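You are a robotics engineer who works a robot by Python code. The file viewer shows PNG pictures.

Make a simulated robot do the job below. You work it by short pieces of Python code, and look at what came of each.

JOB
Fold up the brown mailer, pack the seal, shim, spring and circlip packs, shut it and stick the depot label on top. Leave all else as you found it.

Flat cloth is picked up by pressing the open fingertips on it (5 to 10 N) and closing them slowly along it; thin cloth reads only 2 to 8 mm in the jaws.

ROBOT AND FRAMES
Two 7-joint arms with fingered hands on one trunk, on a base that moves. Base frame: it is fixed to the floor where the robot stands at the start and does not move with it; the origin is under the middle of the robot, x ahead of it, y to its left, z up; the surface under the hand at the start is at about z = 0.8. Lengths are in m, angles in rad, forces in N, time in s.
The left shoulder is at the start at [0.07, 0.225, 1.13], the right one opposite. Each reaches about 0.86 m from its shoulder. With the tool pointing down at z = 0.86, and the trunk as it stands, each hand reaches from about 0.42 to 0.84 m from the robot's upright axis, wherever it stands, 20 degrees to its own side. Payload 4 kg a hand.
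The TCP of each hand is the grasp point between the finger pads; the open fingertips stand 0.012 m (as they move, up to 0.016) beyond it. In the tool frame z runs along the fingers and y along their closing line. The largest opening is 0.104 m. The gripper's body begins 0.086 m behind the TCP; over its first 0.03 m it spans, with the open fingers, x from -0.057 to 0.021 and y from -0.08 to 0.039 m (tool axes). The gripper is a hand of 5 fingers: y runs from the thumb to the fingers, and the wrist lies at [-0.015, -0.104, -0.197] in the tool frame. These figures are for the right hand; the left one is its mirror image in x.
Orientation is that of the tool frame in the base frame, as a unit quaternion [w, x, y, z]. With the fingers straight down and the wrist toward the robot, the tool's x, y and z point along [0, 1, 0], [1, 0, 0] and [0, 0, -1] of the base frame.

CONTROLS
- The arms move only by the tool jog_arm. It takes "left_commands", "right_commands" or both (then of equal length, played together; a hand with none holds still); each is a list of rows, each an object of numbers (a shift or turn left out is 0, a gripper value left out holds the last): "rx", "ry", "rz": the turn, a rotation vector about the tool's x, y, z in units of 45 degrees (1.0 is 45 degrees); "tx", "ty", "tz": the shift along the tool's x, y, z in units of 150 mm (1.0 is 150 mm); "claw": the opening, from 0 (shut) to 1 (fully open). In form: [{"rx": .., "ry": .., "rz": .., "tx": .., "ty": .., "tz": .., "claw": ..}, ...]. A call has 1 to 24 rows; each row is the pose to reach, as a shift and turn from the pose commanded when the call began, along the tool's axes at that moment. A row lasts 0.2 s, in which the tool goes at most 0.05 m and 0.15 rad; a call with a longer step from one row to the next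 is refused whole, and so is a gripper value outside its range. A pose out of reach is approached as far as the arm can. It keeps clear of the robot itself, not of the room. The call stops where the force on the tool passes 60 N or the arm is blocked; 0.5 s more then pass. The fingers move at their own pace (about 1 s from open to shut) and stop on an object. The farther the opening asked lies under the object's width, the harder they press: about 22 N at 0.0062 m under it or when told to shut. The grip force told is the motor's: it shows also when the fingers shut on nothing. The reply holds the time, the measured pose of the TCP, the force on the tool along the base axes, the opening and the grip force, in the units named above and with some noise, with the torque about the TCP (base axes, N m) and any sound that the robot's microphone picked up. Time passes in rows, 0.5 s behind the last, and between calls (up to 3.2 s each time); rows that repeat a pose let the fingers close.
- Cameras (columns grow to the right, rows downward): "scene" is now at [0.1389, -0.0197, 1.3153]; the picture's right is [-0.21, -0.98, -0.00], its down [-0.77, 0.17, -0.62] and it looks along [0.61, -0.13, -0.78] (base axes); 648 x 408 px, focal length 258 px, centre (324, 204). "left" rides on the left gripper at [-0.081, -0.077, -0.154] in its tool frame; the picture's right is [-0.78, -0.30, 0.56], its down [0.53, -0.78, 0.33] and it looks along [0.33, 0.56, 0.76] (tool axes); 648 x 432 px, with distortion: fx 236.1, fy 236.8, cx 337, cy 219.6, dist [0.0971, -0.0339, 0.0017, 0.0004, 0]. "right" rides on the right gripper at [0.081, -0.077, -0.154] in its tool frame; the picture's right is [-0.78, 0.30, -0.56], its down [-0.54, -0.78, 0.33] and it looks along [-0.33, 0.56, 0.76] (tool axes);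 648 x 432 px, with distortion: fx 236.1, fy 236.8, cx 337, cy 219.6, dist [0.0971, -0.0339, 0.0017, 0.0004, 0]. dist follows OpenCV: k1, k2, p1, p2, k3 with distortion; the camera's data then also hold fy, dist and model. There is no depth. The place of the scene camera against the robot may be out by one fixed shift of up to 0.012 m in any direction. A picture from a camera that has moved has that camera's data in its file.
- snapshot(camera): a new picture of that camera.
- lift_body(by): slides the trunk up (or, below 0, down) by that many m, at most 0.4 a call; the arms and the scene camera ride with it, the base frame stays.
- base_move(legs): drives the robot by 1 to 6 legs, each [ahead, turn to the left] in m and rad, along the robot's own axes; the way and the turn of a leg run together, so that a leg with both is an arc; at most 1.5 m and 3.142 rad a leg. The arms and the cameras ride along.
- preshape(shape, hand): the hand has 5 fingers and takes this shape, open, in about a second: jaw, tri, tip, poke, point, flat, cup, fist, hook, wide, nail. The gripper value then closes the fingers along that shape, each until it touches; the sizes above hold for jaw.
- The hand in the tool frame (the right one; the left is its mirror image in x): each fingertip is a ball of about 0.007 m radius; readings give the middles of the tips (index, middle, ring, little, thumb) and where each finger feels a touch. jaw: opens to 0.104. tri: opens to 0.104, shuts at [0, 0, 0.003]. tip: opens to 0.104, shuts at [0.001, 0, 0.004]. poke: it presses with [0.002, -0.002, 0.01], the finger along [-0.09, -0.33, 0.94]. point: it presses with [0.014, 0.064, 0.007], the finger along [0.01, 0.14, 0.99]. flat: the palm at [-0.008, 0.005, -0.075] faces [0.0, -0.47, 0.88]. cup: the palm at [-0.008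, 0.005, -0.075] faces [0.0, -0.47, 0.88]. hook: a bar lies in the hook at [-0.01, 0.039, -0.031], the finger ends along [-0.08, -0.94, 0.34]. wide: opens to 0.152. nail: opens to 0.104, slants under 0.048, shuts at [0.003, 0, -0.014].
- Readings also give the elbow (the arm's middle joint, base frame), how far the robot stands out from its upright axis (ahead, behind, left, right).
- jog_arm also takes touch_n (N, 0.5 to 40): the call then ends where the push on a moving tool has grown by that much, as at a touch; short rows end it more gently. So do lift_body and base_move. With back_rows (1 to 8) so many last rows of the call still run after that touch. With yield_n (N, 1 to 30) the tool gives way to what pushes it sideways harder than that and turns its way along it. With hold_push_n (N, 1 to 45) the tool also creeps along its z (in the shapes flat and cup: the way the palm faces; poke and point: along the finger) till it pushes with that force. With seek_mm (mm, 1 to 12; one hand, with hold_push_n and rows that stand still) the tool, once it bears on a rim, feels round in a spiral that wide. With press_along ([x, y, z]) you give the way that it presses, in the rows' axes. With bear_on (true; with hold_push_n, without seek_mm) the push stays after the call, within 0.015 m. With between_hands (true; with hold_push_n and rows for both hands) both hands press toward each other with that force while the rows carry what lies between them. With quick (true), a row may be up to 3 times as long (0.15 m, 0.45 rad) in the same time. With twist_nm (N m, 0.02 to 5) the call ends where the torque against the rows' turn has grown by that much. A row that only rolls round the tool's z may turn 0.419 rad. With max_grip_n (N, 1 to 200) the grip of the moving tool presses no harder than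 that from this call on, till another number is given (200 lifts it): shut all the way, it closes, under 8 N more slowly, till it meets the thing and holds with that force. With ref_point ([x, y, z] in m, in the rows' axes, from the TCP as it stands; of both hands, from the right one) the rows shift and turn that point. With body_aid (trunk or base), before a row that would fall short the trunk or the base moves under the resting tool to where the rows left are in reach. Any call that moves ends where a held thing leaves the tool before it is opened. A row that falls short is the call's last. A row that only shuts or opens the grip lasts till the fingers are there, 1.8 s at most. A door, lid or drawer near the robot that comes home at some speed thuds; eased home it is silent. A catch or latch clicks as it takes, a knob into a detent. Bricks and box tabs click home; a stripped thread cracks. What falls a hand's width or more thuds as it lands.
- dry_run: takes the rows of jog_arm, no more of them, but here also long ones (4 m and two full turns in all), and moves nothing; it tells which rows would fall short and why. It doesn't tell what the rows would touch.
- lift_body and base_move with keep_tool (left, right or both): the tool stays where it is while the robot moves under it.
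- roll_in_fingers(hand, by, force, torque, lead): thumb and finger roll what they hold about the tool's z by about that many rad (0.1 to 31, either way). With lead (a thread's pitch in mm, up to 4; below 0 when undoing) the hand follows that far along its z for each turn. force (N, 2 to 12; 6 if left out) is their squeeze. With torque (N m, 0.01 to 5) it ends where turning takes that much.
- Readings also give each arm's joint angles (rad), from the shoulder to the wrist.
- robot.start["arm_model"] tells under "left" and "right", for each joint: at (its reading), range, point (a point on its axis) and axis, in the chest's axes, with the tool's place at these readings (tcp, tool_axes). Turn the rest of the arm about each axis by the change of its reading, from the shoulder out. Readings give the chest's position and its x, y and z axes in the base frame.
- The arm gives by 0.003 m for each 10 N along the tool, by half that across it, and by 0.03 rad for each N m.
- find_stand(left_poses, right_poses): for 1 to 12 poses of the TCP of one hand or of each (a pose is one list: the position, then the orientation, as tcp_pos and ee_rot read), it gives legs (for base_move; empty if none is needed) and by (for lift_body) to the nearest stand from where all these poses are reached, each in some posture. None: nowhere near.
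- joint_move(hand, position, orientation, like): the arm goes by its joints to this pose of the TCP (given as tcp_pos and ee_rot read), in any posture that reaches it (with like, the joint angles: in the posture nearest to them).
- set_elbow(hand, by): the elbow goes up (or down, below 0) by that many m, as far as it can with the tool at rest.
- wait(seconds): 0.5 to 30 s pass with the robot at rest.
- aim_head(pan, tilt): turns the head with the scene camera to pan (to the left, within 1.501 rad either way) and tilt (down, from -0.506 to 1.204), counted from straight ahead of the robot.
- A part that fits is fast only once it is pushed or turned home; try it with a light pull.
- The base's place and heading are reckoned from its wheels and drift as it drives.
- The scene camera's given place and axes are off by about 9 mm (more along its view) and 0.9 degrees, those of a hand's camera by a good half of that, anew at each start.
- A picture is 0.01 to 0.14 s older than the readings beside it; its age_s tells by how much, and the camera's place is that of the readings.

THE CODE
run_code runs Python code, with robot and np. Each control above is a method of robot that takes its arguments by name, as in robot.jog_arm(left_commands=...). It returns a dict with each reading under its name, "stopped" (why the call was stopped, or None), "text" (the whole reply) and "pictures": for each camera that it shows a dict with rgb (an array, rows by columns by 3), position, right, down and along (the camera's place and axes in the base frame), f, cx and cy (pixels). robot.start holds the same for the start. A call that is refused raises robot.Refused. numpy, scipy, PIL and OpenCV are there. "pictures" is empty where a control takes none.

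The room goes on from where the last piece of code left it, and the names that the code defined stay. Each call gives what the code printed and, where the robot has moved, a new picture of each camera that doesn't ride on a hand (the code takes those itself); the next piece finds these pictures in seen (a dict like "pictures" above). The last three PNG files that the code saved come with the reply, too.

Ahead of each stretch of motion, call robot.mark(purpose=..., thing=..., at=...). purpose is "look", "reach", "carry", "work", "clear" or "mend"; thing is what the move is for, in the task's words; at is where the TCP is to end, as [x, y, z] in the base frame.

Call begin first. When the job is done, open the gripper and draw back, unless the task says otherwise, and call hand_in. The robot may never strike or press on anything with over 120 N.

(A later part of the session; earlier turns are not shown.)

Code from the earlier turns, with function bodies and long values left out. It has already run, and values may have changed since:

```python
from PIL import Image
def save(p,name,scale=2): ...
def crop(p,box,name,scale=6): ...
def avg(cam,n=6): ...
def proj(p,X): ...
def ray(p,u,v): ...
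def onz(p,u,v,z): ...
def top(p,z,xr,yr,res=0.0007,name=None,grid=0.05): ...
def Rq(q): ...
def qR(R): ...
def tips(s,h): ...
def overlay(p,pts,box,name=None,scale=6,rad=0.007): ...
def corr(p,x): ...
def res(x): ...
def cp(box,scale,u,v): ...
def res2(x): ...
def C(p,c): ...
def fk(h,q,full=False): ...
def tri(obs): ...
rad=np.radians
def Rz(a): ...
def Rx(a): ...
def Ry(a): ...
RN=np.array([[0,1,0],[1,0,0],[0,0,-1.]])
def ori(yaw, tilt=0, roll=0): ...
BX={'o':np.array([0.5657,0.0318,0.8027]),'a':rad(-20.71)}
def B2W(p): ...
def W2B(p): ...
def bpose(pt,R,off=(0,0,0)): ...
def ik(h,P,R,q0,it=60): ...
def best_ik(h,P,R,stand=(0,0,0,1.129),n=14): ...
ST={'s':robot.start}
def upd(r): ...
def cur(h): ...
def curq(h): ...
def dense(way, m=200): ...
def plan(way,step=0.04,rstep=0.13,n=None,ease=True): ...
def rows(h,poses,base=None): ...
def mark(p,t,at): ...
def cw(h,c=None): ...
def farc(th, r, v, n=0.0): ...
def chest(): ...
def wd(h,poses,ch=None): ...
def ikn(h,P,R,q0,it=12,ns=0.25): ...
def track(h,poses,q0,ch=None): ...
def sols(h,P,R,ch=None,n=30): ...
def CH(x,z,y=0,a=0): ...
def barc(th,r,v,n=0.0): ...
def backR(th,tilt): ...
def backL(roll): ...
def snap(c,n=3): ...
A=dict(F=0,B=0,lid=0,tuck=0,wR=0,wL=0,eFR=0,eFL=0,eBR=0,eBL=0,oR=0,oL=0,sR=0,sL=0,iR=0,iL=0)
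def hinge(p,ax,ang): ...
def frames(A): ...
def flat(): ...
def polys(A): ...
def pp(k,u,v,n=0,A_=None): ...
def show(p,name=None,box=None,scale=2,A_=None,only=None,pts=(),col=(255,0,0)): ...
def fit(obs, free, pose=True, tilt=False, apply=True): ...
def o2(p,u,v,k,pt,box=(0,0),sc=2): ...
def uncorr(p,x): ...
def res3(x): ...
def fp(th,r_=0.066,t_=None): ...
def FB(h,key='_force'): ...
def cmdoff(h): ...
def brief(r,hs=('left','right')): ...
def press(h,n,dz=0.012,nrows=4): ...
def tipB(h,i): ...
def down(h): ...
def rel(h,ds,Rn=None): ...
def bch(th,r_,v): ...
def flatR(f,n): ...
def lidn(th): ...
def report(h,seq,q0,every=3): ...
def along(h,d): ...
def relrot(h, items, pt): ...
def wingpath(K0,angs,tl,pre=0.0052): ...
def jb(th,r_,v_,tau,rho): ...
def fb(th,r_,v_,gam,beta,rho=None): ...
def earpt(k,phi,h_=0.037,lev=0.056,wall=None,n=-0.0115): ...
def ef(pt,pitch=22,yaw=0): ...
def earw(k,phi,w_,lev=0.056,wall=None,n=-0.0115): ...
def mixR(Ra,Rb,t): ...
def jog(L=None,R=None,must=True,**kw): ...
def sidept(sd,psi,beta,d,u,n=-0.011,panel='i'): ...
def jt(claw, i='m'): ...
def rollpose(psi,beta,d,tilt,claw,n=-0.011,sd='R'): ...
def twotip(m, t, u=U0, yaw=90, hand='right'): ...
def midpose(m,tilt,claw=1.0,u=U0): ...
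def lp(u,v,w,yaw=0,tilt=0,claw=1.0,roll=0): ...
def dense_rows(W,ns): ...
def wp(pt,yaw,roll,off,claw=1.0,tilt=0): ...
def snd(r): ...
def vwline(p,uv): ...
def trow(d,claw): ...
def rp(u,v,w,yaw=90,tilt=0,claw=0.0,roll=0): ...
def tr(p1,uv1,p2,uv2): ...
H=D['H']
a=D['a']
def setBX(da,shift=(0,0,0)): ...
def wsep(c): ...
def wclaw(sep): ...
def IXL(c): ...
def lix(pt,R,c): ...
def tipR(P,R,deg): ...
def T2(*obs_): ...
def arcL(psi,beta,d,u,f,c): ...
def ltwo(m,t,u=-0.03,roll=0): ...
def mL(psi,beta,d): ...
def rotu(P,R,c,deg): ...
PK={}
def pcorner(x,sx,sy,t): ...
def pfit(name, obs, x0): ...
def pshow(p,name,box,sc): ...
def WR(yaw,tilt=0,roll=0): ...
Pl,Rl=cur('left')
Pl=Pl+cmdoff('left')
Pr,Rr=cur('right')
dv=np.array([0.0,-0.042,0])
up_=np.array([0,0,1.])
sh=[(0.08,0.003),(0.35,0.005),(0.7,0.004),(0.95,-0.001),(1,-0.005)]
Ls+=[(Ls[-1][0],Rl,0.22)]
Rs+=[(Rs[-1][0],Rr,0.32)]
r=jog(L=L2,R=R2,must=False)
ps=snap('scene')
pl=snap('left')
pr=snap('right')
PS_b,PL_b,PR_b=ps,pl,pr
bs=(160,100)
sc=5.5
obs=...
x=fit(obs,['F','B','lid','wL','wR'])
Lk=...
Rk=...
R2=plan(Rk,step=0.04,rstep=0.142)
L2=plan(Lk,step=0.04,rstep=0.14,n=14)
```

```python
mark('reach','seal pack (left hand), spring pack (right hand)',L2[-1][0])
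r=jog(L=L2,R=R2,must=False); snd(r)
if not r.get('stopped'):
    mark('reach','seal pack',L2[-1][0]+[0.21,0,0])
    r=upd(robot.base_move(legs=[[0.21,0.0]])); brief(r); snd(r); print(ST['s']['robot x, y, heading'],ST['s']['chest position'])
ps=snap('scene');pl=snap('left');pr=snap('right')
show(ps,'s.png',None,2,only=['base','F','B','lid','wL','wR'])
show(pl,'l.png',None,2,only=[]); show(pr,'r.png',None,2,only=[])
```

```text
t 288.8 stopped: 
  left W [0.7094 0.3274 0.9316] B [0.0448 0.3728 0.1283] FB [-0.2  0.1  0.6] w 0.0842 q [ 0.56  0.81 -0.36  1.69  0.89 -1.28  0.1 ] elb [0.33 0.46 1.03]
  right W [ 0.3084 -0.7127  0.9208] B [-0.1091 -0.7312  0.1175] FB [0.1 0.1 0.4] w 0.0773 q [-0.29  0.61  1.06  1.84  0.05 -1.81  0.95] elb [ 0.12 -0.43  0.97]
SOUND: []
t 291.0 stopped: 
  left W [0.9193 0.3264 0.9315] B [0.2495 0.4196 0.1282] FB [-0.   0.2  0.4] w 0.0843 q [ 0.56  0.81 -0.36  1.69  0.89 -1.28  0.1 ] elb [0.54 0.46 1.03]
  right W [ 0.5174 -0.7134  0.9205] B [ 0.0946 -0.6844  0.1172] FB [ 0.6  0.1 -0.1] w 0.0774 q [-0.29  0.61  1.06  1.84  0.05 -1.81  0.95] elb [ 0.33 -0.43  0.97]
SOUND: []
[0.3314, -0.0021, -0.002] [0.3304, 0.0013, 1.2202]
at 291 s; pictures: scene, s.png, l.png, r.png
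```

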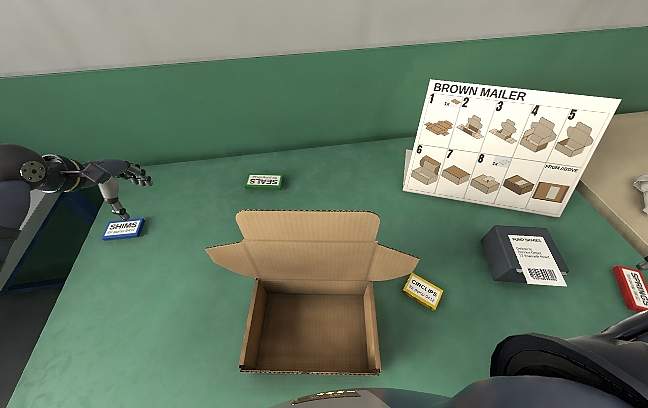

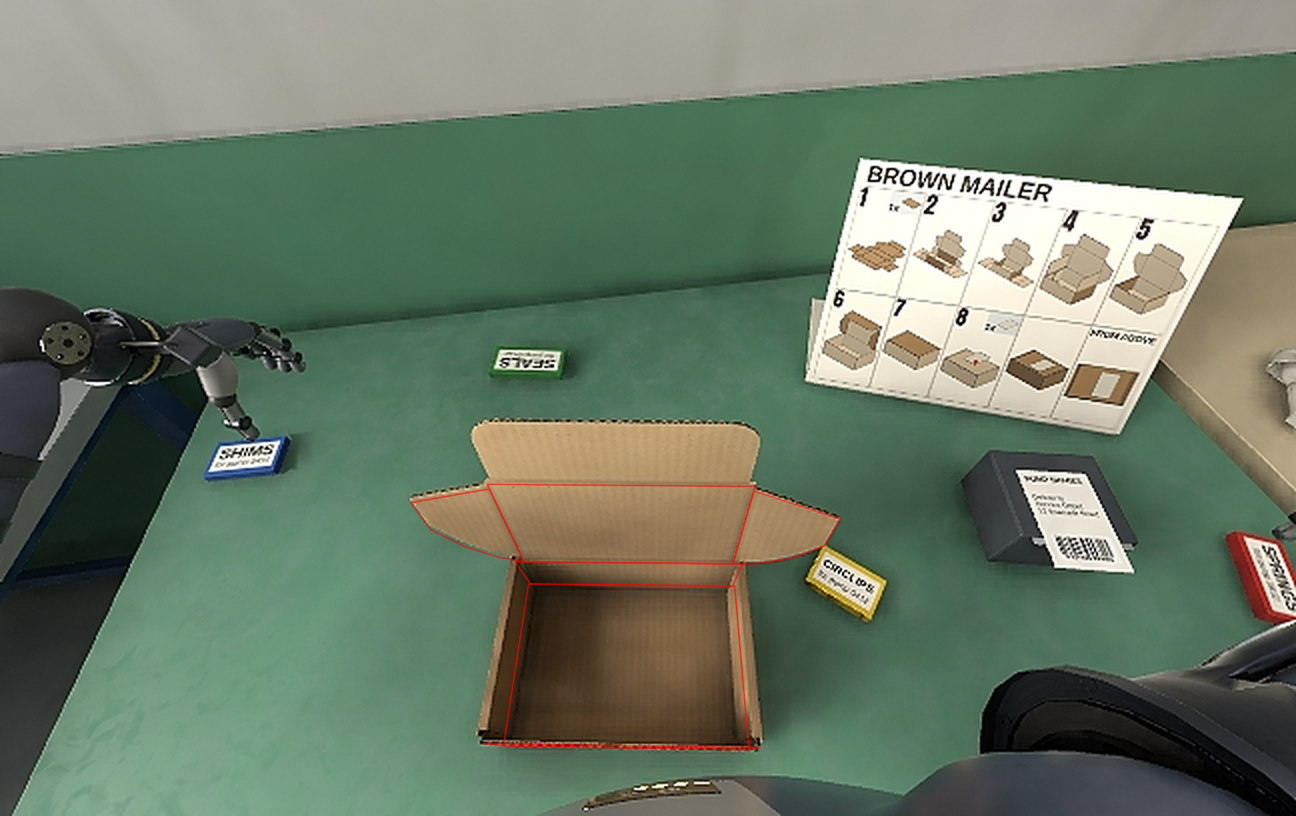

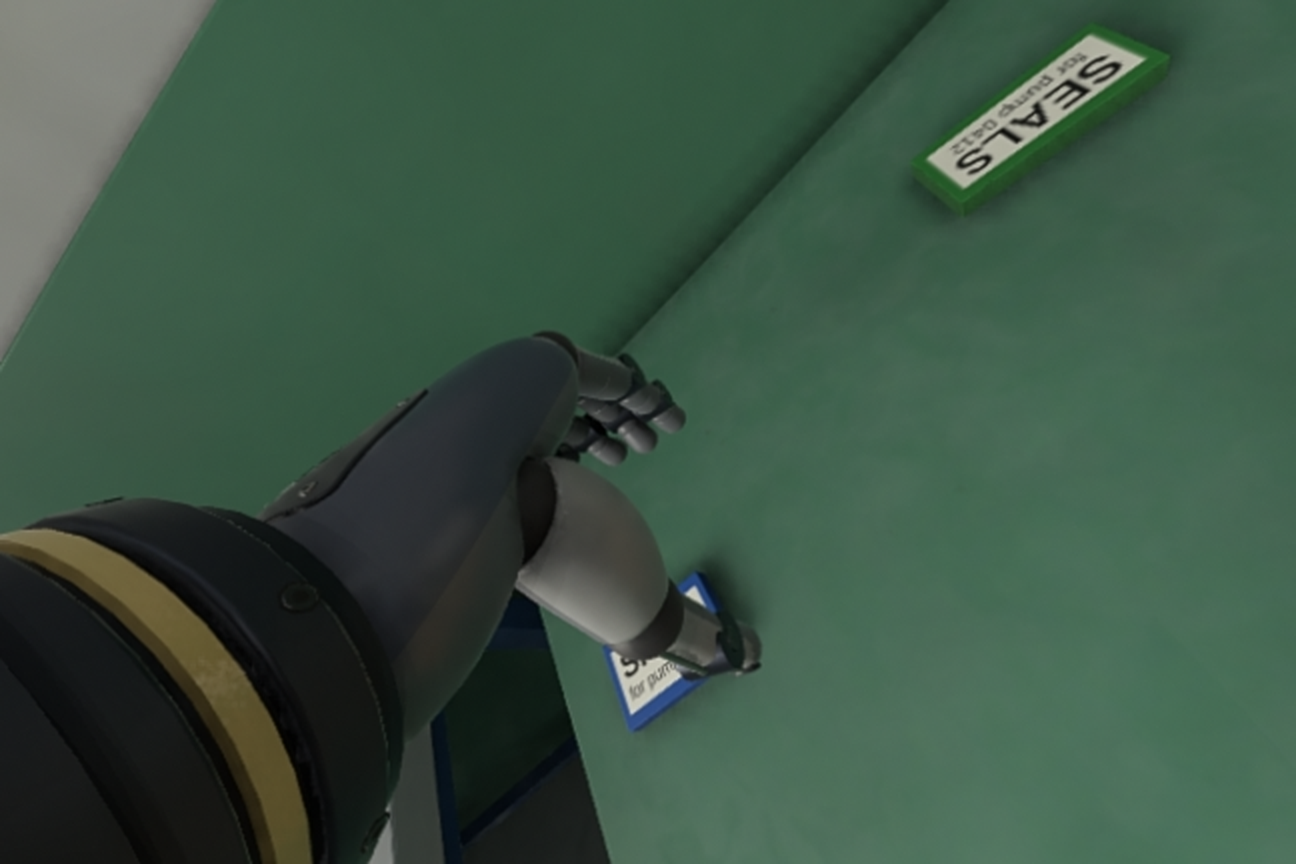

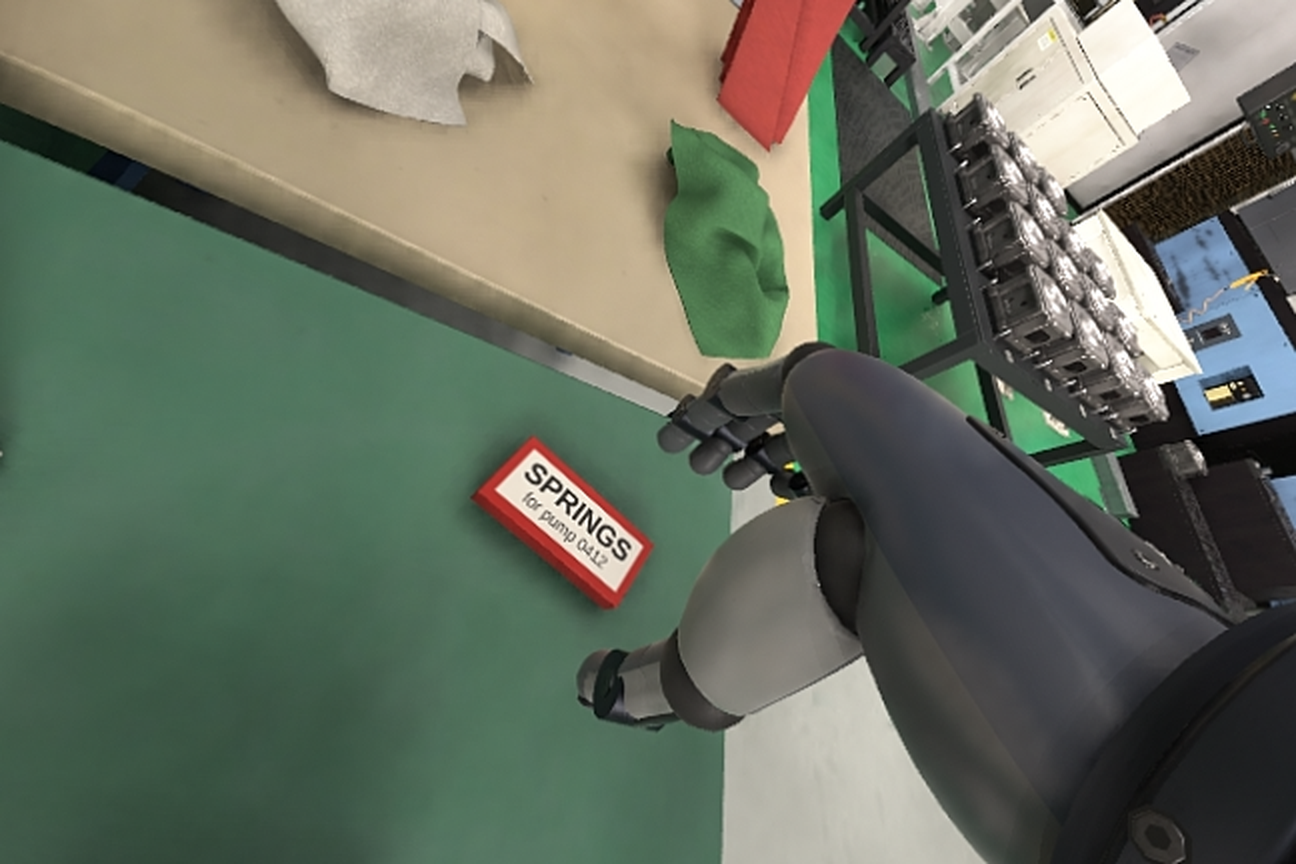

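```python
PS_c,PL_c,PR_c=snap('scene',8),snap('left',6),snap('right',6)
Image.fromarray(np.vstack([np.hstack([show(PL_c,None,(450,5,600,115),5,only=[]),show(PS_c,None,(240,165,290,198),550/33,only=[])[:550,:750]]),
 np.hstack([show(PR_c,None,(230,210,340,310),5.5,only=[]),show(PS_c,None,(95,210,150,245),550/35,only=[])[:550], np.zeros((550,1500-605-864,3),np.uint8)])])).save('a.png')
show(PS_c,'b.png',(395,70,630,225),6,only=[])
Image.fromarray(np.hstack([show(PS_c,None,(395,265,455,320),12,only=[]),show(PR_b,None,(295,340,385,432),660/92,only=[])[:660]])).save('c.png')
```

```text
at 291 s; pictures: a.png, b.png, c.png
```

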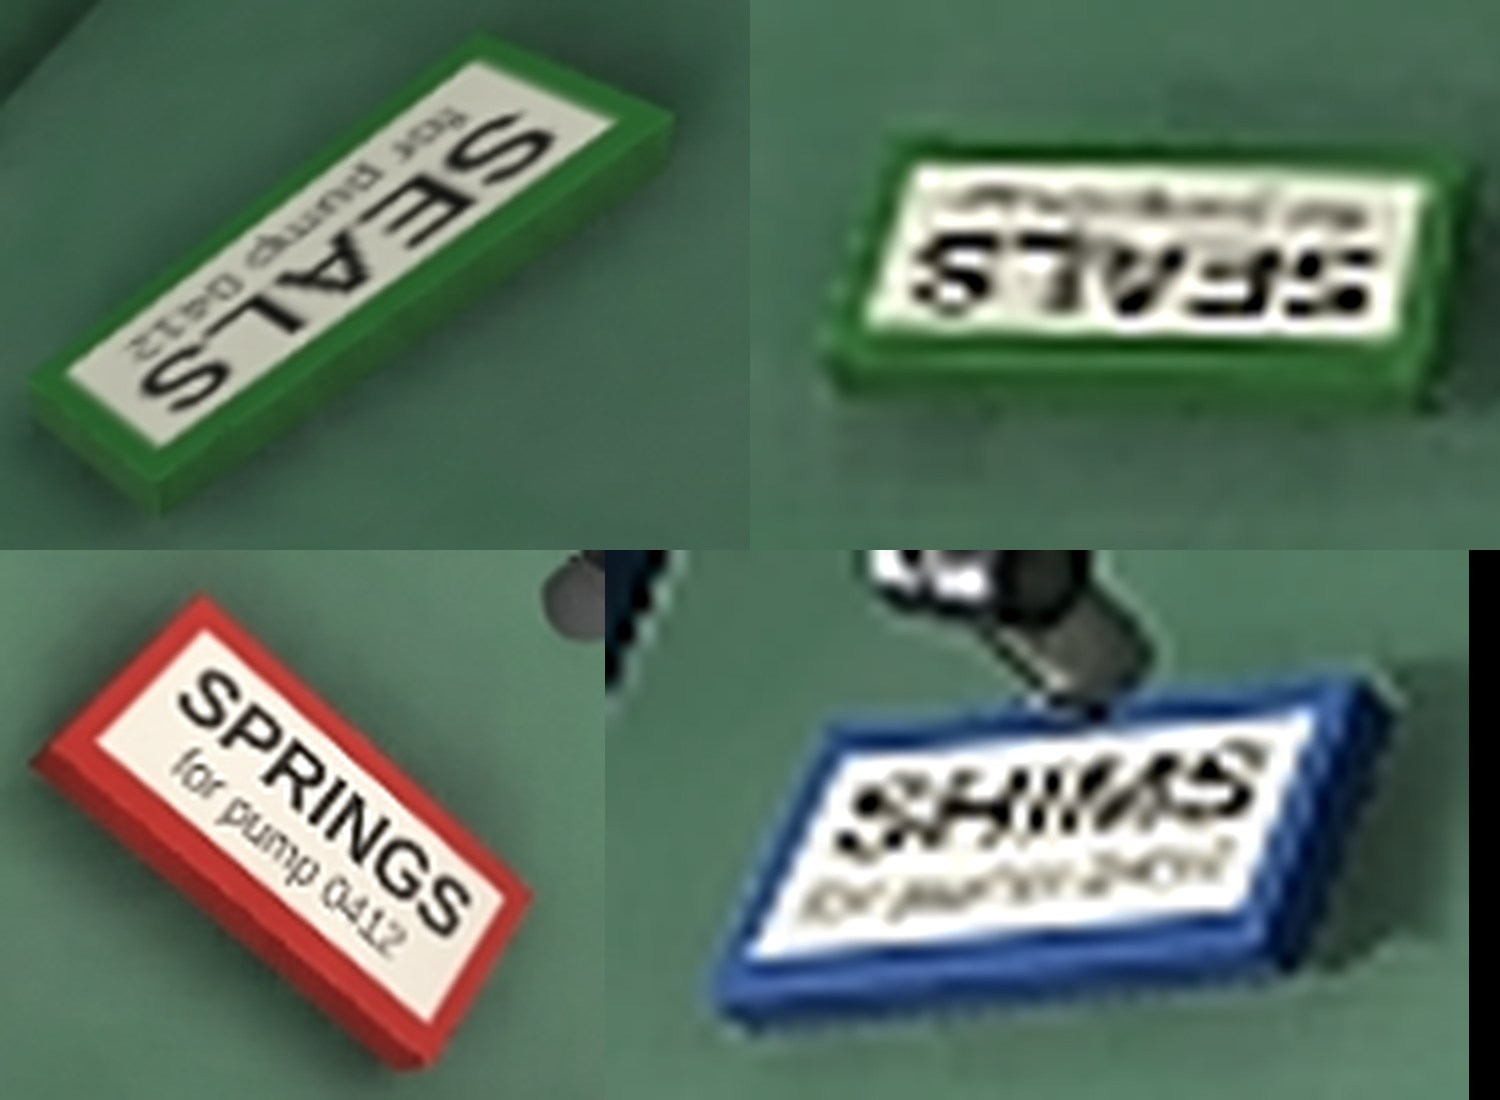

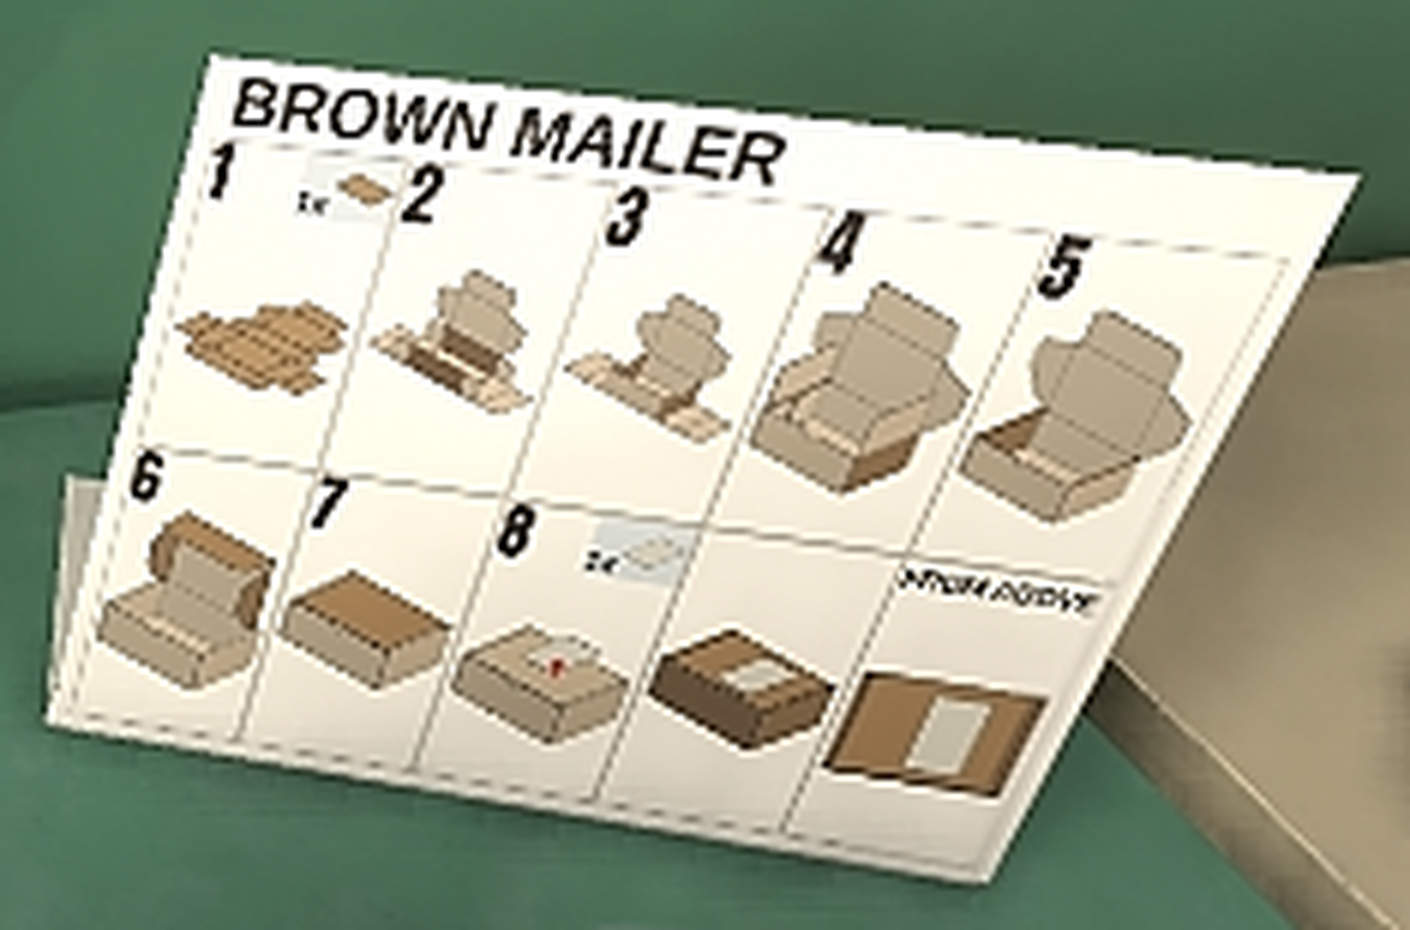

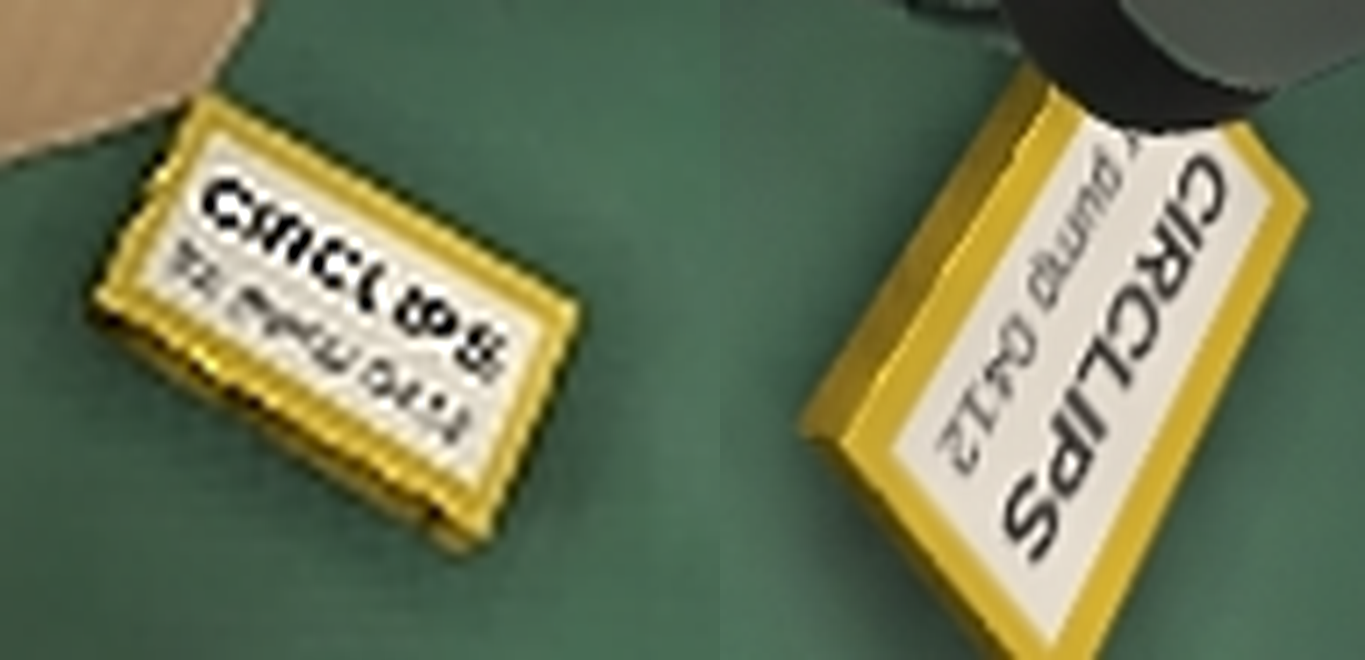

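```python
bA=(450,5); bB=(240,165); sB=550/33; bC=(230,210); bD=(95,210); sD=550/35
pfit('seals',[(PL_c,28,381,bA,5,(1,1,1)),(PL_c,481,29,bA,5,(1,-1,1)),(PL_c,676,117,bA,5,(-1,-1,1)),(PL_c,158,480,bA,5,(-1,1,1)),(PL_c,160,518,bA,5,(-1,1,0)),(PL_c,663,166,bA,5,(-1,-1,0)),(PL_c,32,415,bA,5,(1,1,0)),
 (PS_c,890-750,135,bB,sB,(1,1,1)),(PS_c,1465-750,155,bB,sB,(1,-1,1)),(PS_c,1440-750,375,bB,sB,(-1,-1,1)),(PS_c,822-750,355,bB,sB,(-1,1,1)),(PS_c,835-750,400,bB,sB,(-1,1,0))],(1.02,0.04,-0.25,0.105,0.056,0.013))
pfit('shims',[(PS_c,822-605,720-550,bD,sD,(1,1,1)),(PS_c,1360-605,677-550,bD,sD,(1,-1,1)),(PS_c,1262-605,930-550,bD,sD,(-1,-1,1)),(PS_c,705-605,990-550,bD,sD,(-1,1,1)),(PS_c,730-605,1030-550,bD,sD,(-1,1,0)),(PS_c,1295-605,975-550,bD,sD,(-1,-1,0)),(PS_c,1395-605,712-550,bD,sD,(1,-1,0)),
 (PL_c,697,572,(0,0),2,(1,-1,1)),(PL_c,631,730,(0,0),2,(-1,1,1)),(PL_c,603,645,(0,0),2,(1,1,1))],(0.93,0.43,-0.1,0.089,0.055,0.012))
pfit('springs',[(PR_c,201,591-550,bC,5.5,(1,1,1)),(PR_c,534,892-550,bC,5.5,(1,-1,1)),(PR_c,432,1064-550,bC,5.5,(-1,-1,1)),(PR_c,49,743-550,bC,5.5,(-1,1,1)),(PR_c,28,768-550,bC,5.5,(-1,1,0)),(PR_c,400,1072-550,bC,5.5,(-1,-1,0))],(0.506,-0.75,-2.1,0.1,0.046,0.014))
bE=(395,265); bF=(295,340); sF=660/92
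pfit('circlips',[(PS_c,200,92,bE,12,(1,1,1)),(PS_c,583,302,bE,12,(1,-1,1)),(PS_c,490,540,bE,12,(-1,-1,1)),(PS_c,95,295,bE,12,(-1,1,1)),(PS_c,460,556,bE,12,(-1,-1,0)),
 (PR_b,1310-720,203,bF,sF,(1,1,1)),(PR_b,842-720,440,bF,sF,(-1,-1,1)),(PR_b,798-720,430,bF,sF,(-1,-1,0))],(0.605,-0.282,-0.82,0.074,0.05,0.012))
def seg_d(p,a_,b_):
    t=np.clip((p-a_)@(b_-a_)/((b_-a_)@(b_-a_)),0,1); return np.linalg.norm(p-a_-t*(b_-a_))
def armclear(h,q):
    c,Rc=chest(); _,_,pts,_=fk(h,q,True); pts=c+pts@Rc.T; sh,el,wr=pts[1],pts[3],pts[5]
    X=np.vstack([B2W(np.linspace(g[i],g[(i+1)%len(g)],8)) for k,g in polys(A).items() if k in('wL','wR','lid','tuck') for i in range(len(g))])
    return round(min(seg_d(p,sh,el) for p in X),3),round(min(seg_d(p,el,wr) for p in X),3)
xs=PK['seals']; yw=np.degrees(xs[2]); Rg=WR(yw,1.5,0)
def gpose(xs,R,z,claw,dx=0.0):  # pack centre at tool x=dx
    return (np.r_[xs[:2],z]-R@np.array([dx,0,0])*[1,1,0],R,claw)
g1=gpose(xs,Rg,0.85,0.56,0.003)
s=plan([cw('left',0.56),(np.array([0.99,0.18,0.90]),Rg,0.56),g1],step=0.04)
T=report('left',s+[gpose(xs,Rg,0.811,0.56,0.003)],ST['s']['left_joint angles'],3); print([armclear('left',t[0]) for t in T])
print(jog(L=s,dry=True)['text'][:60])
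```

```text
seals [1.027  0.0454] yaw -14.7 LWH [0.1101 0.0552 0.012 ] res [ 0.1 -0.3 -0.3  0.6  0.  -0.5 -0.4  0.5 -0.1 -0.3  0.5 -0.3  0.6 -0.3 -0.4  0.  -0.  -0.4 -1.1 -0.3 -0.3  0.  -0.1 -0.1]
shims [0.936  0.4298] yaw -5.7 LWH [0.0892 0.0534 0.0113] res [-0.2  0.8 -0.5  0.2 -0.6  0.8 -0.7  0.6  0.7  0.2 -0.2  0.1 -0.4  0.3  0.2 -1.3 -0.2 -0.6  0.2  0.3]
springs [ 0.5072 -0.7444] yaw -119.9 LWH [0.0994 0.0444 0.0158] res [-0.1  0.2  0.3 -0.1  0.1  0.2 -0.   0.3  0.1 -0.4 -0.3 -0.2]
circlips [ 0.6062 -0.2817] yaw -47.0 LWH [0.0757 0.0502 0.0119] res [ 0.4 -0.3  0.1  0.3 -0.1 -0.4  0.2  0.3  0.6 -0.2  0.2 -0.2 -0.5  0.4  0.4 -0.7]
0 [ 0.6   0.77 -0.42  1.67  0.86 -1.28  0.13] err 0.000 m 0.73 [0.55 0.45 1.03] 0.46
3 [ 0.76  0.54 -0.63  1.51  0.66 -1.23  0.27] err 0.000 m 0.78 [0.61 0.38 1.02] 0.49
6 [ 0.86  0.29 -0.8   1.25  0.51 -1.13  0.39] err 0.000 m 0.69 [0.65 0.3  1.02] 0.54
9 [ 0.89  0.14 -0.92  0.99  0.45 -0.94  0.46] err 0.000 m 0.54 [0.66 0.25 1.02] 0.58
[(np.float64(0.327), np.float64(0.273)), (np.float64(0.308), np.float64(0.248)), (np.float64(0.286), np.float64(0.222)), (np.float64(0.263), np.float64(0.198)), (np.float64(0.238), np.float64(0.174)), (np.float64(0.21), np.float64(0.15)), (np.float64(0.181), np.float64(0.128)), (np.float64(0.151), np.float64(0.106)), (np.float64(0.137), np.float64(0.096)), (np.float64(0.13), np.float64(0.085))]
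9 rows: every row is in reach
every row is in reach
left fingertips at the last pose, as n
at 291 s; pictures: scene
```

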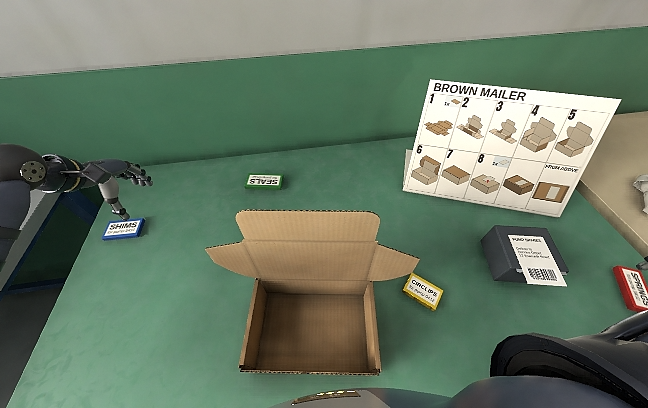

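```python
g1=gpose(xs,Rg,0.84,0.54,0.003)
s=plan([cw('left',0.56),(np.array([0.99,0.18,0.895]),Rg,0.56),g1],step=0.04)
mark('reach','seal pack',gpose(xs,Rg,0.811,0.5,0.003)[0])
r=jog(L=s,must=False); snd(r); print(armclear('left',ST['s']['left_joint angles']),tips(ST['s'],'left').round(4))
ps=snap('scene');pl=snap('left')
show(ps,'s.png',(100,100,450,400),3.5,only=['lid','wL'])
Image.fromarray(pshow(pl,'seals',(200,100,500,400),3.5)).save('l.png')
```

```text
t 293.3 stopped: 
  left W [1.0291 0.0439 0.8387] B [0.4206 0.1695 0.0354] FB [ 0.5 -0.1  0.2] w 0.0818 q [ 0.84  0.09 -0.71  1.05  0.35 -1.06  0.35] elb [0.66 0.24 1.01]
SOUND: []
(np.float64(0.116), np.float64(0.075)) [[1.0752 0.026  0.8356]
 [1.0792 0.0424 0.8352]
 [1.0835 0.0575 0.8395]
 [1.0865 0.072  0.8563]
 [0.9819 0.0561 0.8348]]
at 293 s; pictures: scene, s.png, l.png
```

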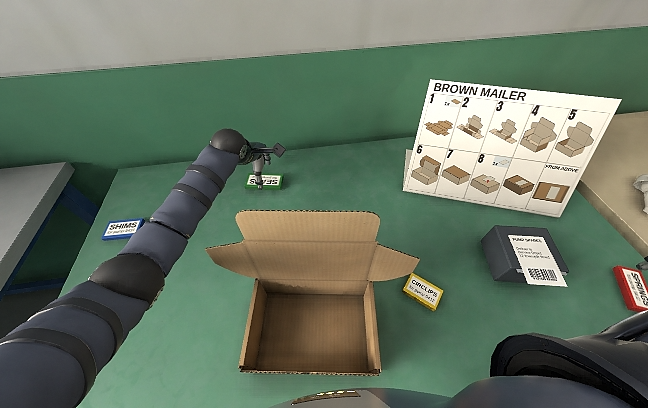

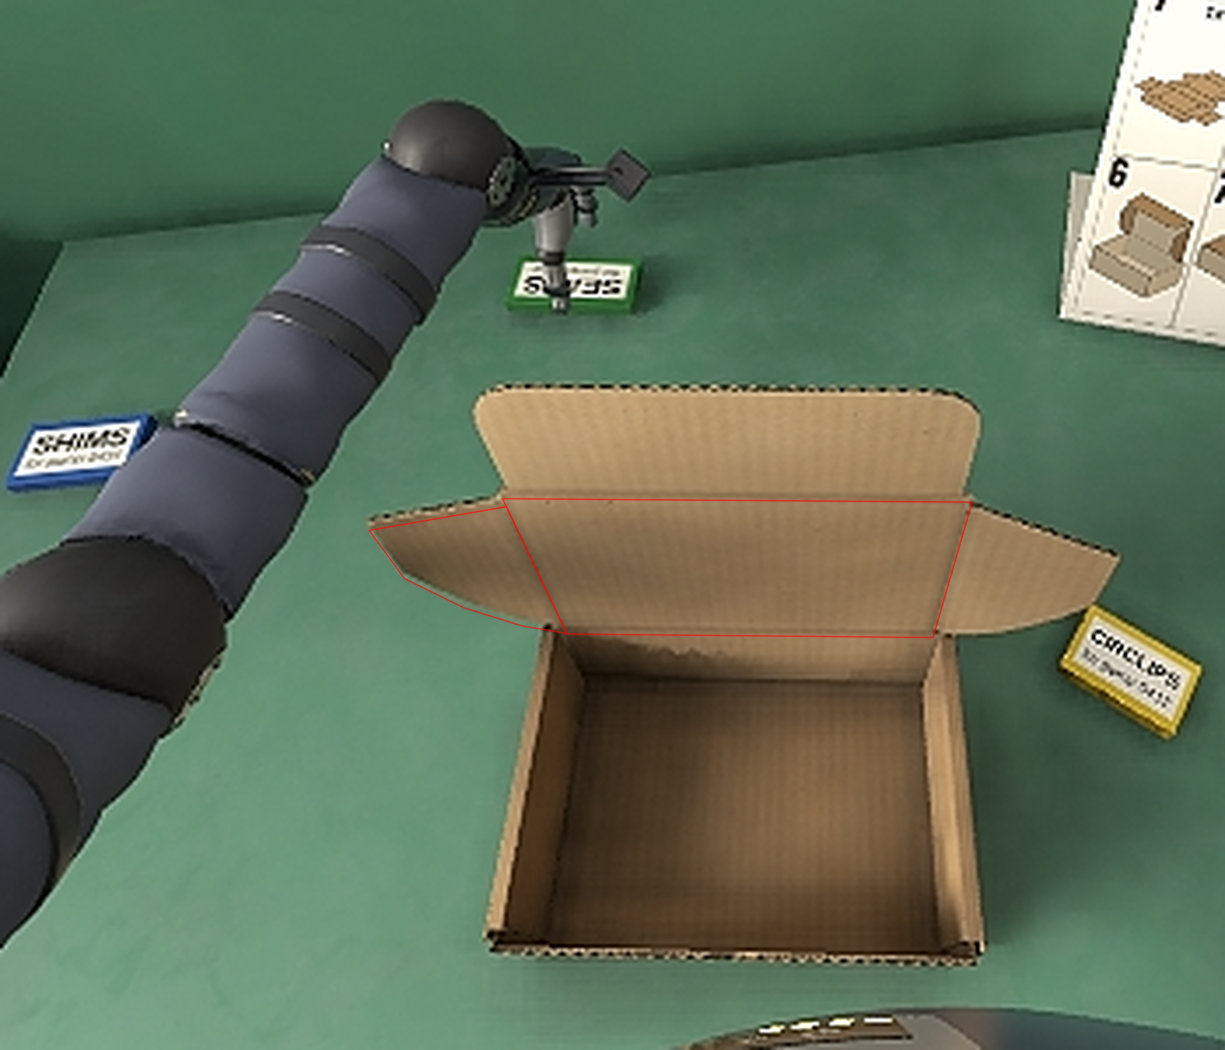

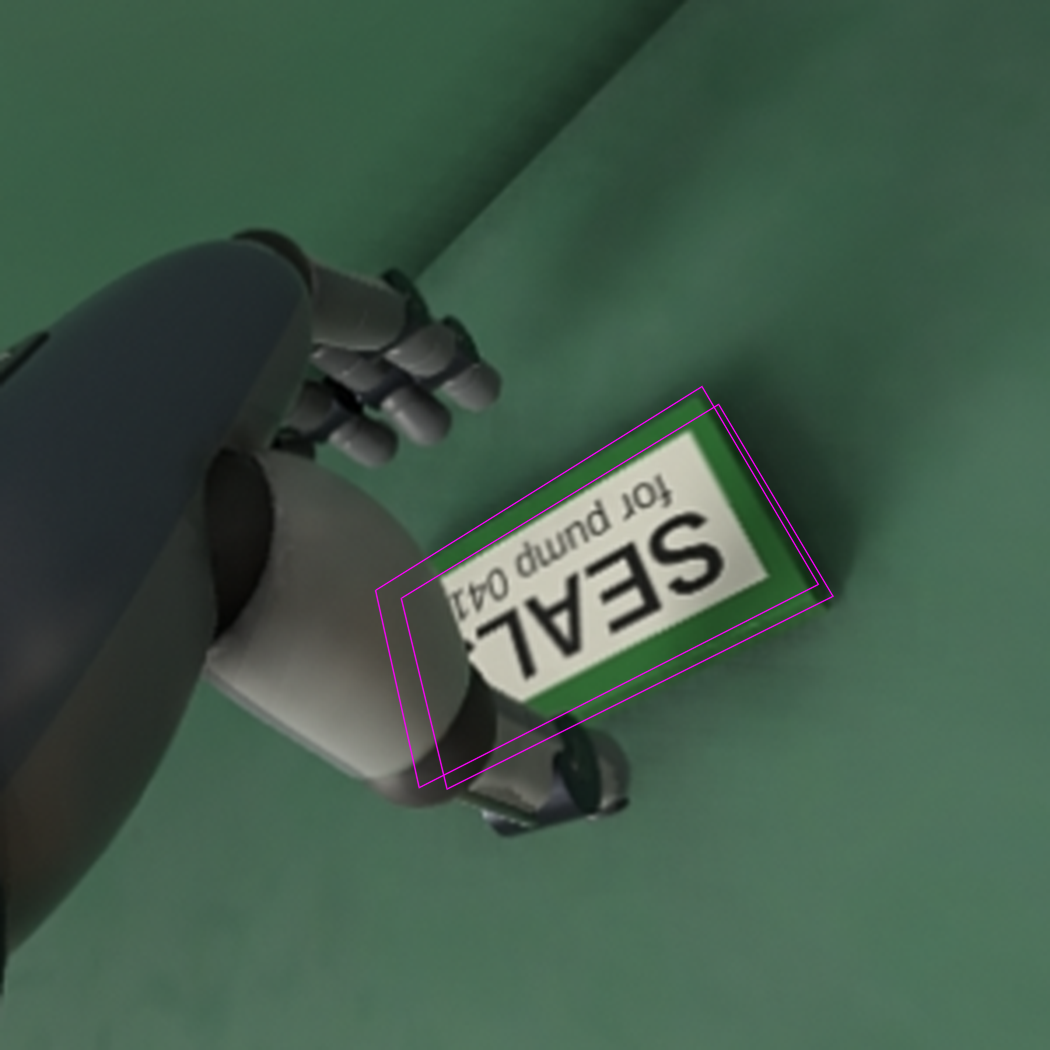

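```python
xs[0]-=0.002
def pick(h,xs,Rg,c0,c1,dx,grip=8):
    key='L' if h=='left' else 'R'
    P,_=cur(h); zs=[z for z in (0.828,0.819) if z<P[2]-0.004]+[0.813,0.8095,0.807]
    s=[gpose(xs,Rg,z,c0+(c1-c0)*min(1,(i+1)/2),dx) for i,z in enumerate(zs)]
    r=jog(**{key:s},touch_n=2.0); print(tips(ST['s'],h).round(4))
    P,R=cur(h); P=P+cmdoff(h)*(np.linalg.norm(ST['s'][h+'_force'])>4)
    z=P[2]+0.0008
    r=jog(**{key:[(np.r_[P[:2],z],R,0.0)]},max_grip_n=grip,must=False); snd(r)
    print(tips(ST['s'],h).round(4),ST['s'][h+'_grasp_force'],ST['s'][h+'_fingertips']); return r
r=pick('left',xs,Rg,0.54,0.47,0.003,9)
pl=snap('left'); Image.fromarray(pshow(pl,'seals',(200,100,500,400),3.5)).save('l.png')
```

```text
t 295.2 stopped: stopped in row 5 (left hand): the force on the tool changed by as much as was asked; the c
  left W [1.0214 0.0426 0.8142] B [0.4134 0.1664 0.0109] FB [-1.  -1.  -0.3] w 0.0727 q [ 0.8   0.08 -0.72  1.03  0.32 -1.    0.35] elb [0.65 0.24 1.  ]
  * left_touch [None, None, None, None, [-0.004, -0.0487, 0.0105]]
[[1.0616 0.0256 0.8114]
 [1.0661 0.0426 0.8123]
 [1.071  0.0569 0.8139]
 [1.0753 0.0718 0.8287]
 [0.979  0.0532 0.81  ]]
t 296.6 stopped: 
  left W [1.0217 0.0432 0.8145] B [0.4136 0.1671 0.0112] FB [-0.4  0.3  0. ] w 0.0512 q [ 0.8   0.08 -0.72  1.03  0.32 -1.    0.35] elb [0.65 0.24 1.  ]
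  * left_touch [[-0.0064, 0.0249, 0.0038], [0.0109, 0.0238, 0.0044], [0.0266, 0.0243, 0.001], None, [-0.0006, -0.0309, 0.0022]]
SOUND: []
[[1.0501 0.0293 0.8114]
 [1.0549 0.0456 0.8117]
 [1.0573 0.0614 0.8146]
 [1.058  0.0764 0.8273]
 [0.9854 0.0513 0.8102]] 8.7 [[-0.0063, 0.0309, 0.0041], [0.0107, 0.0314, 0.0038], [0.0266, 0.0298, 0.0009], [0.0413, 0.0271, -0.0119], [-0.0013, -0.0373, 0.0031]]
at 297 s; pictures: scene, l.png
```

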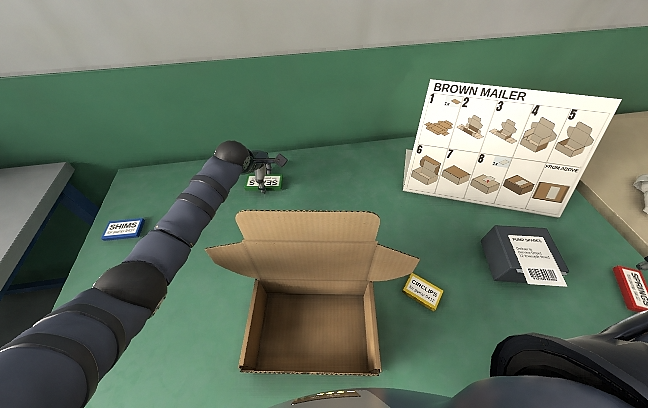

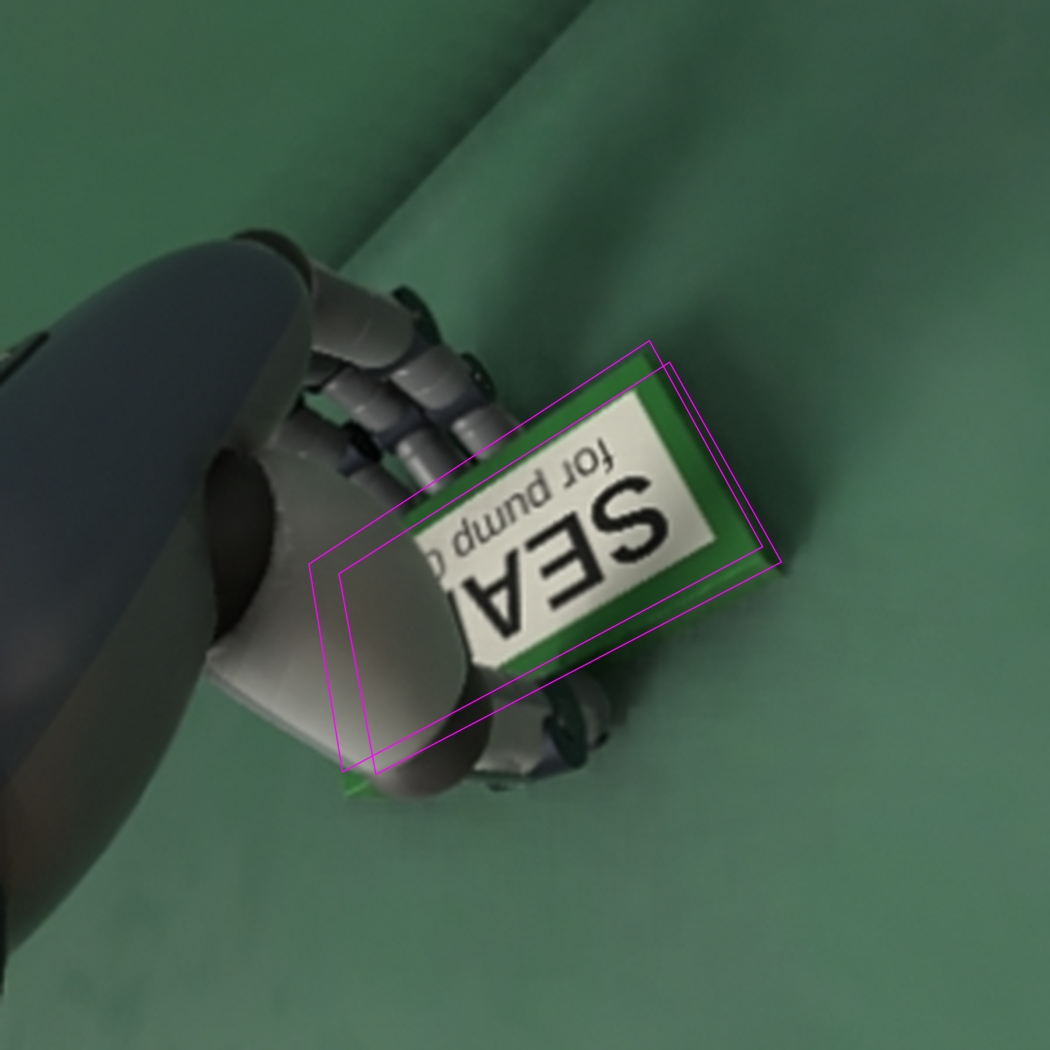

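```python
P,R_=cur('left')
def blp(u,v,w,yaw,tilt=1.5,c=0.0,roll=0): return lp(u,v,w,yaw,tilt,c,roll)
k=[(P,R_,0.0),(P+[-0.003,0.008,0.03],R_,0.0),(np.array([0.95,0.19,0.885]),WR(-24,2),0.0),(np.array([0.81,0.27,0.905]),WR(-52,4),0.0),blp(0.045,0.285,0.108,-68,7),blp(-0.002,0.19,0.111,-86,8),blp(0.0,0.10,0.110,-90,7),blp(0.004,0.042,0.100,-90,4),blp(0.005,0.037,0.06,-90,2),blp(0.005,0.037,0.03,-90,1.5)]
s=plan(k,step=0.042,rstep=0.14); print(len(s))
T=report('left',s,ST['s']['left_joint angles'],2); print([armclear('left',t[0])[1] for t in T])
print(np.array([W2B(p[0]) for p in s]).round(3))
print(jog(L=s,dry=True)['text'][:300])
```

```text
22
0 [ 0.82  0.12 -0.74  1.11  0.36 -1.06  0.37] err 0.000 m 0.52 [0.65 0.25 1.01] 0.57
2 [ 0.78  0.34 -0.72  1.37  0.54 -1.15  0.28] err 0.000 m 0.74 [0.64 0.32 1.01] 0.52
4 [ 0.7   0.58 -0.68  1.57  0.73 -1.14  0.18] err 0.000 m 0.86 [0.6  0.39 1.01] 0.48
6 [ 0.6   0.83 -0.63  1.75  1.04 -1.07 -0.07] err 0.000 m 0.77 [0.55 0.46 1.04] 0.44
8 [ 0.43  1.09 -0.55  1.9   1.37 -0.97 -0.37] err 0.000 m 0.61 [0.49 0.51 1.08] 0.41
10 [ 0.28  1.26 -0.5   2.02  1.66 -0.91 -0.7 ] err 0.000 m 0.49 [0.45 0.54 1.12] 0.37
12 [ 0.17  1.35 -0.48  2.13  1.84 -0.91 -0.98] err 0.000 m 0.39 [0.43 0.54 1.14] 0.35
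14 [ 0.19  1.29 -0.54  2.27  1.78 -1.   -1.  ] err 0.000 m 0.24 [0.44 0.54 1.12] 0.31
16 [ 0.35  1.03 -0.71  2.36  1.55 -1.16 -0.8 ] err 0.000 m 0.15 [0.48 0.5  1.06] 0.28
18 [ 0.51  0.74 -0.93  2.37  1.28 -1.27 -0.53] err 0.000 m 0.14 [0.54 0.43 1.  ] 0.28
20 [ 0.51  0.63 -1.12  2.26  1.07 -1.22 -0.5 ] err 0.000 m 0.26 [0.54 0.4  0.98] 0.31
21 [ 0.49  0.64 -1.15  2.22  1.04 -1.18 -0.53] err 0.000 m 0.30 [0.54 0.41 0.98] 0.32
[np.float64(0.078), np.float64(0.105), np.float64(0.132), np.float64(0.158), np.float64(0.184), np.float64(0.209), np.float64(0.229), np.float64(0.246), np.float64(0.26), np.float64(0.266), np.float64(0.268), np.float64(0.265), np.float64(0.259), np.float64(0.244), np.float64(0.218), np.float64(0.187), np.float64(0.157), np.float64(0.13), np.float64(0.111), np.float64(0.082), np.float64(0.068), np.float64(0.061)]
[[ 0.411  0.171  0.032]
 [ 0.394  0.196  0.056]
 [ 0.373  0.226  0.066]
 [ 0.348  0.258  0.073]
 [ 0.319  0.287  0.08 ]
 [ 0.286  0.308  0.087]
 [ 0.25   0.325  0.092]
 [ 0.212  0.337  0.096]
 [ 0.172  0.342  0.1  ]
 [ 0.138  0.335  0.103]
 [ 0.107  0.323  0.105]
 [ 0.078  0.308  0.106]
 [ 0.052  0.29   0.108]
 [ 0.027  0.264  0.109]
 [ 0.008  0.229  0.11 ]
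 [-0.002  0.19   0.111]
 [-0.003  0.151  0.111]
 [-0.001  0.109  0.11 ]
 [ 0.002  0.068  0.107]
 [ 0.005  0.039  0.089]
 [ 0.005  0.037  0.049]
 [ 0.005  0.037  0.03 ]]
22 rows: every row is in reach
every row is in reach
left fingertips at the last pose, as now bent (base frame): [[0.581, -0.019, 0.83], [0.597, -0.023, 0.83], [0.613, -0.026, 0.833], [0.629, -0.026, 0.846], [0.601, 0.046, 0.829]]
at 297 s; pictures: scene
```

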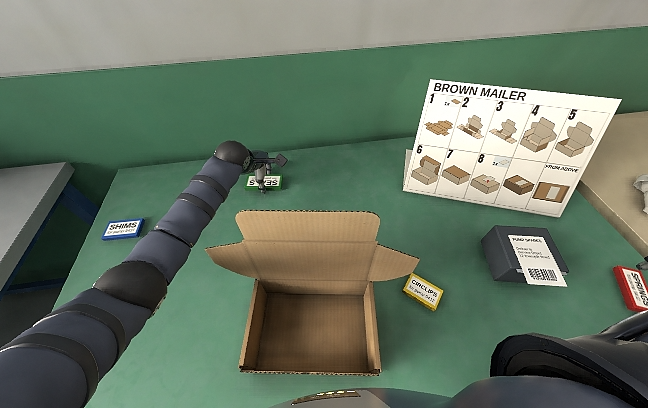

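```python
mark('carry','seal pack',blp(0.005,0.037,0.012,-90)[0])
r=jog(L=s,must=False); snd(r)
if not r.get('stopped'):
    w_=upd(robot.wait(seconds=0.5)) if False else None
    print(ST['s']['left_force'])
    r=jog(L=[blp(0.005,0.037,w,-90) for w in (0.022,0.016,0.012,0.009,0.006)],touch_n=2.5); snd(r)
    print(W2B(tips(ST['s'],'left')).round(4))
ps=snap('scene');pl=snap('left')
show(ps,'s.png',(180,180,450,408),4.5,only=['base'])
show(pl,'l.png',None,2,only=[])
```

```text
t 301.4 stopped: 
  left W [0.5915 0.0088 0.8359] B [0.0025 0.0358 0.0326] FB [-0.5 -0.4 -0.2] w 0.0484 q [ 0.29  0.53 -0.93  2.22  1.   -1.36 -0.64] elb [0.5  0.38 0.94]
  * left_touch [[-0.0056, 0.0258, 0.0041], [0.0106, 0.0247, 0.0047], [0.0277, 0.0251, 0.0011], None, [0.001, -0.0295, 0.0034]]
SOUND: []
[-0.6, -0.3, -0.2]
t 303.0 stopped: stopped in row 4 (left hand): the force on the tool changed by as much as was asked; the c
  left W [0.5958 0.0109 0.8178] B [0.0062 0.0388 0.0145] FB [ 0.6 -0.4  0.4] w 0.0488 q [ 0.27  0.54 -0.94  2.18  0.97 -1.32 -0.67] elb [0.49 0.38 0.94]
  * left_touch [[-0.0061, 0.0262, 0.0041], [0.0114, 0.0244, 0.0041], [0.0268, 0.0254, 0.0001], None, [0.0011, -0.03, 0.0034]]
SOUND: []
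[[0.0005 0.009  0.0116]
 [0.0175 0.0091 0.0106]
 [0.0341 0.0078 0.0154]
 [0.0476 0.0122 0.0272]
 [0.0057 0.074  0.0102]]
at 303 s; pictures: scene, s.png, l.png
```

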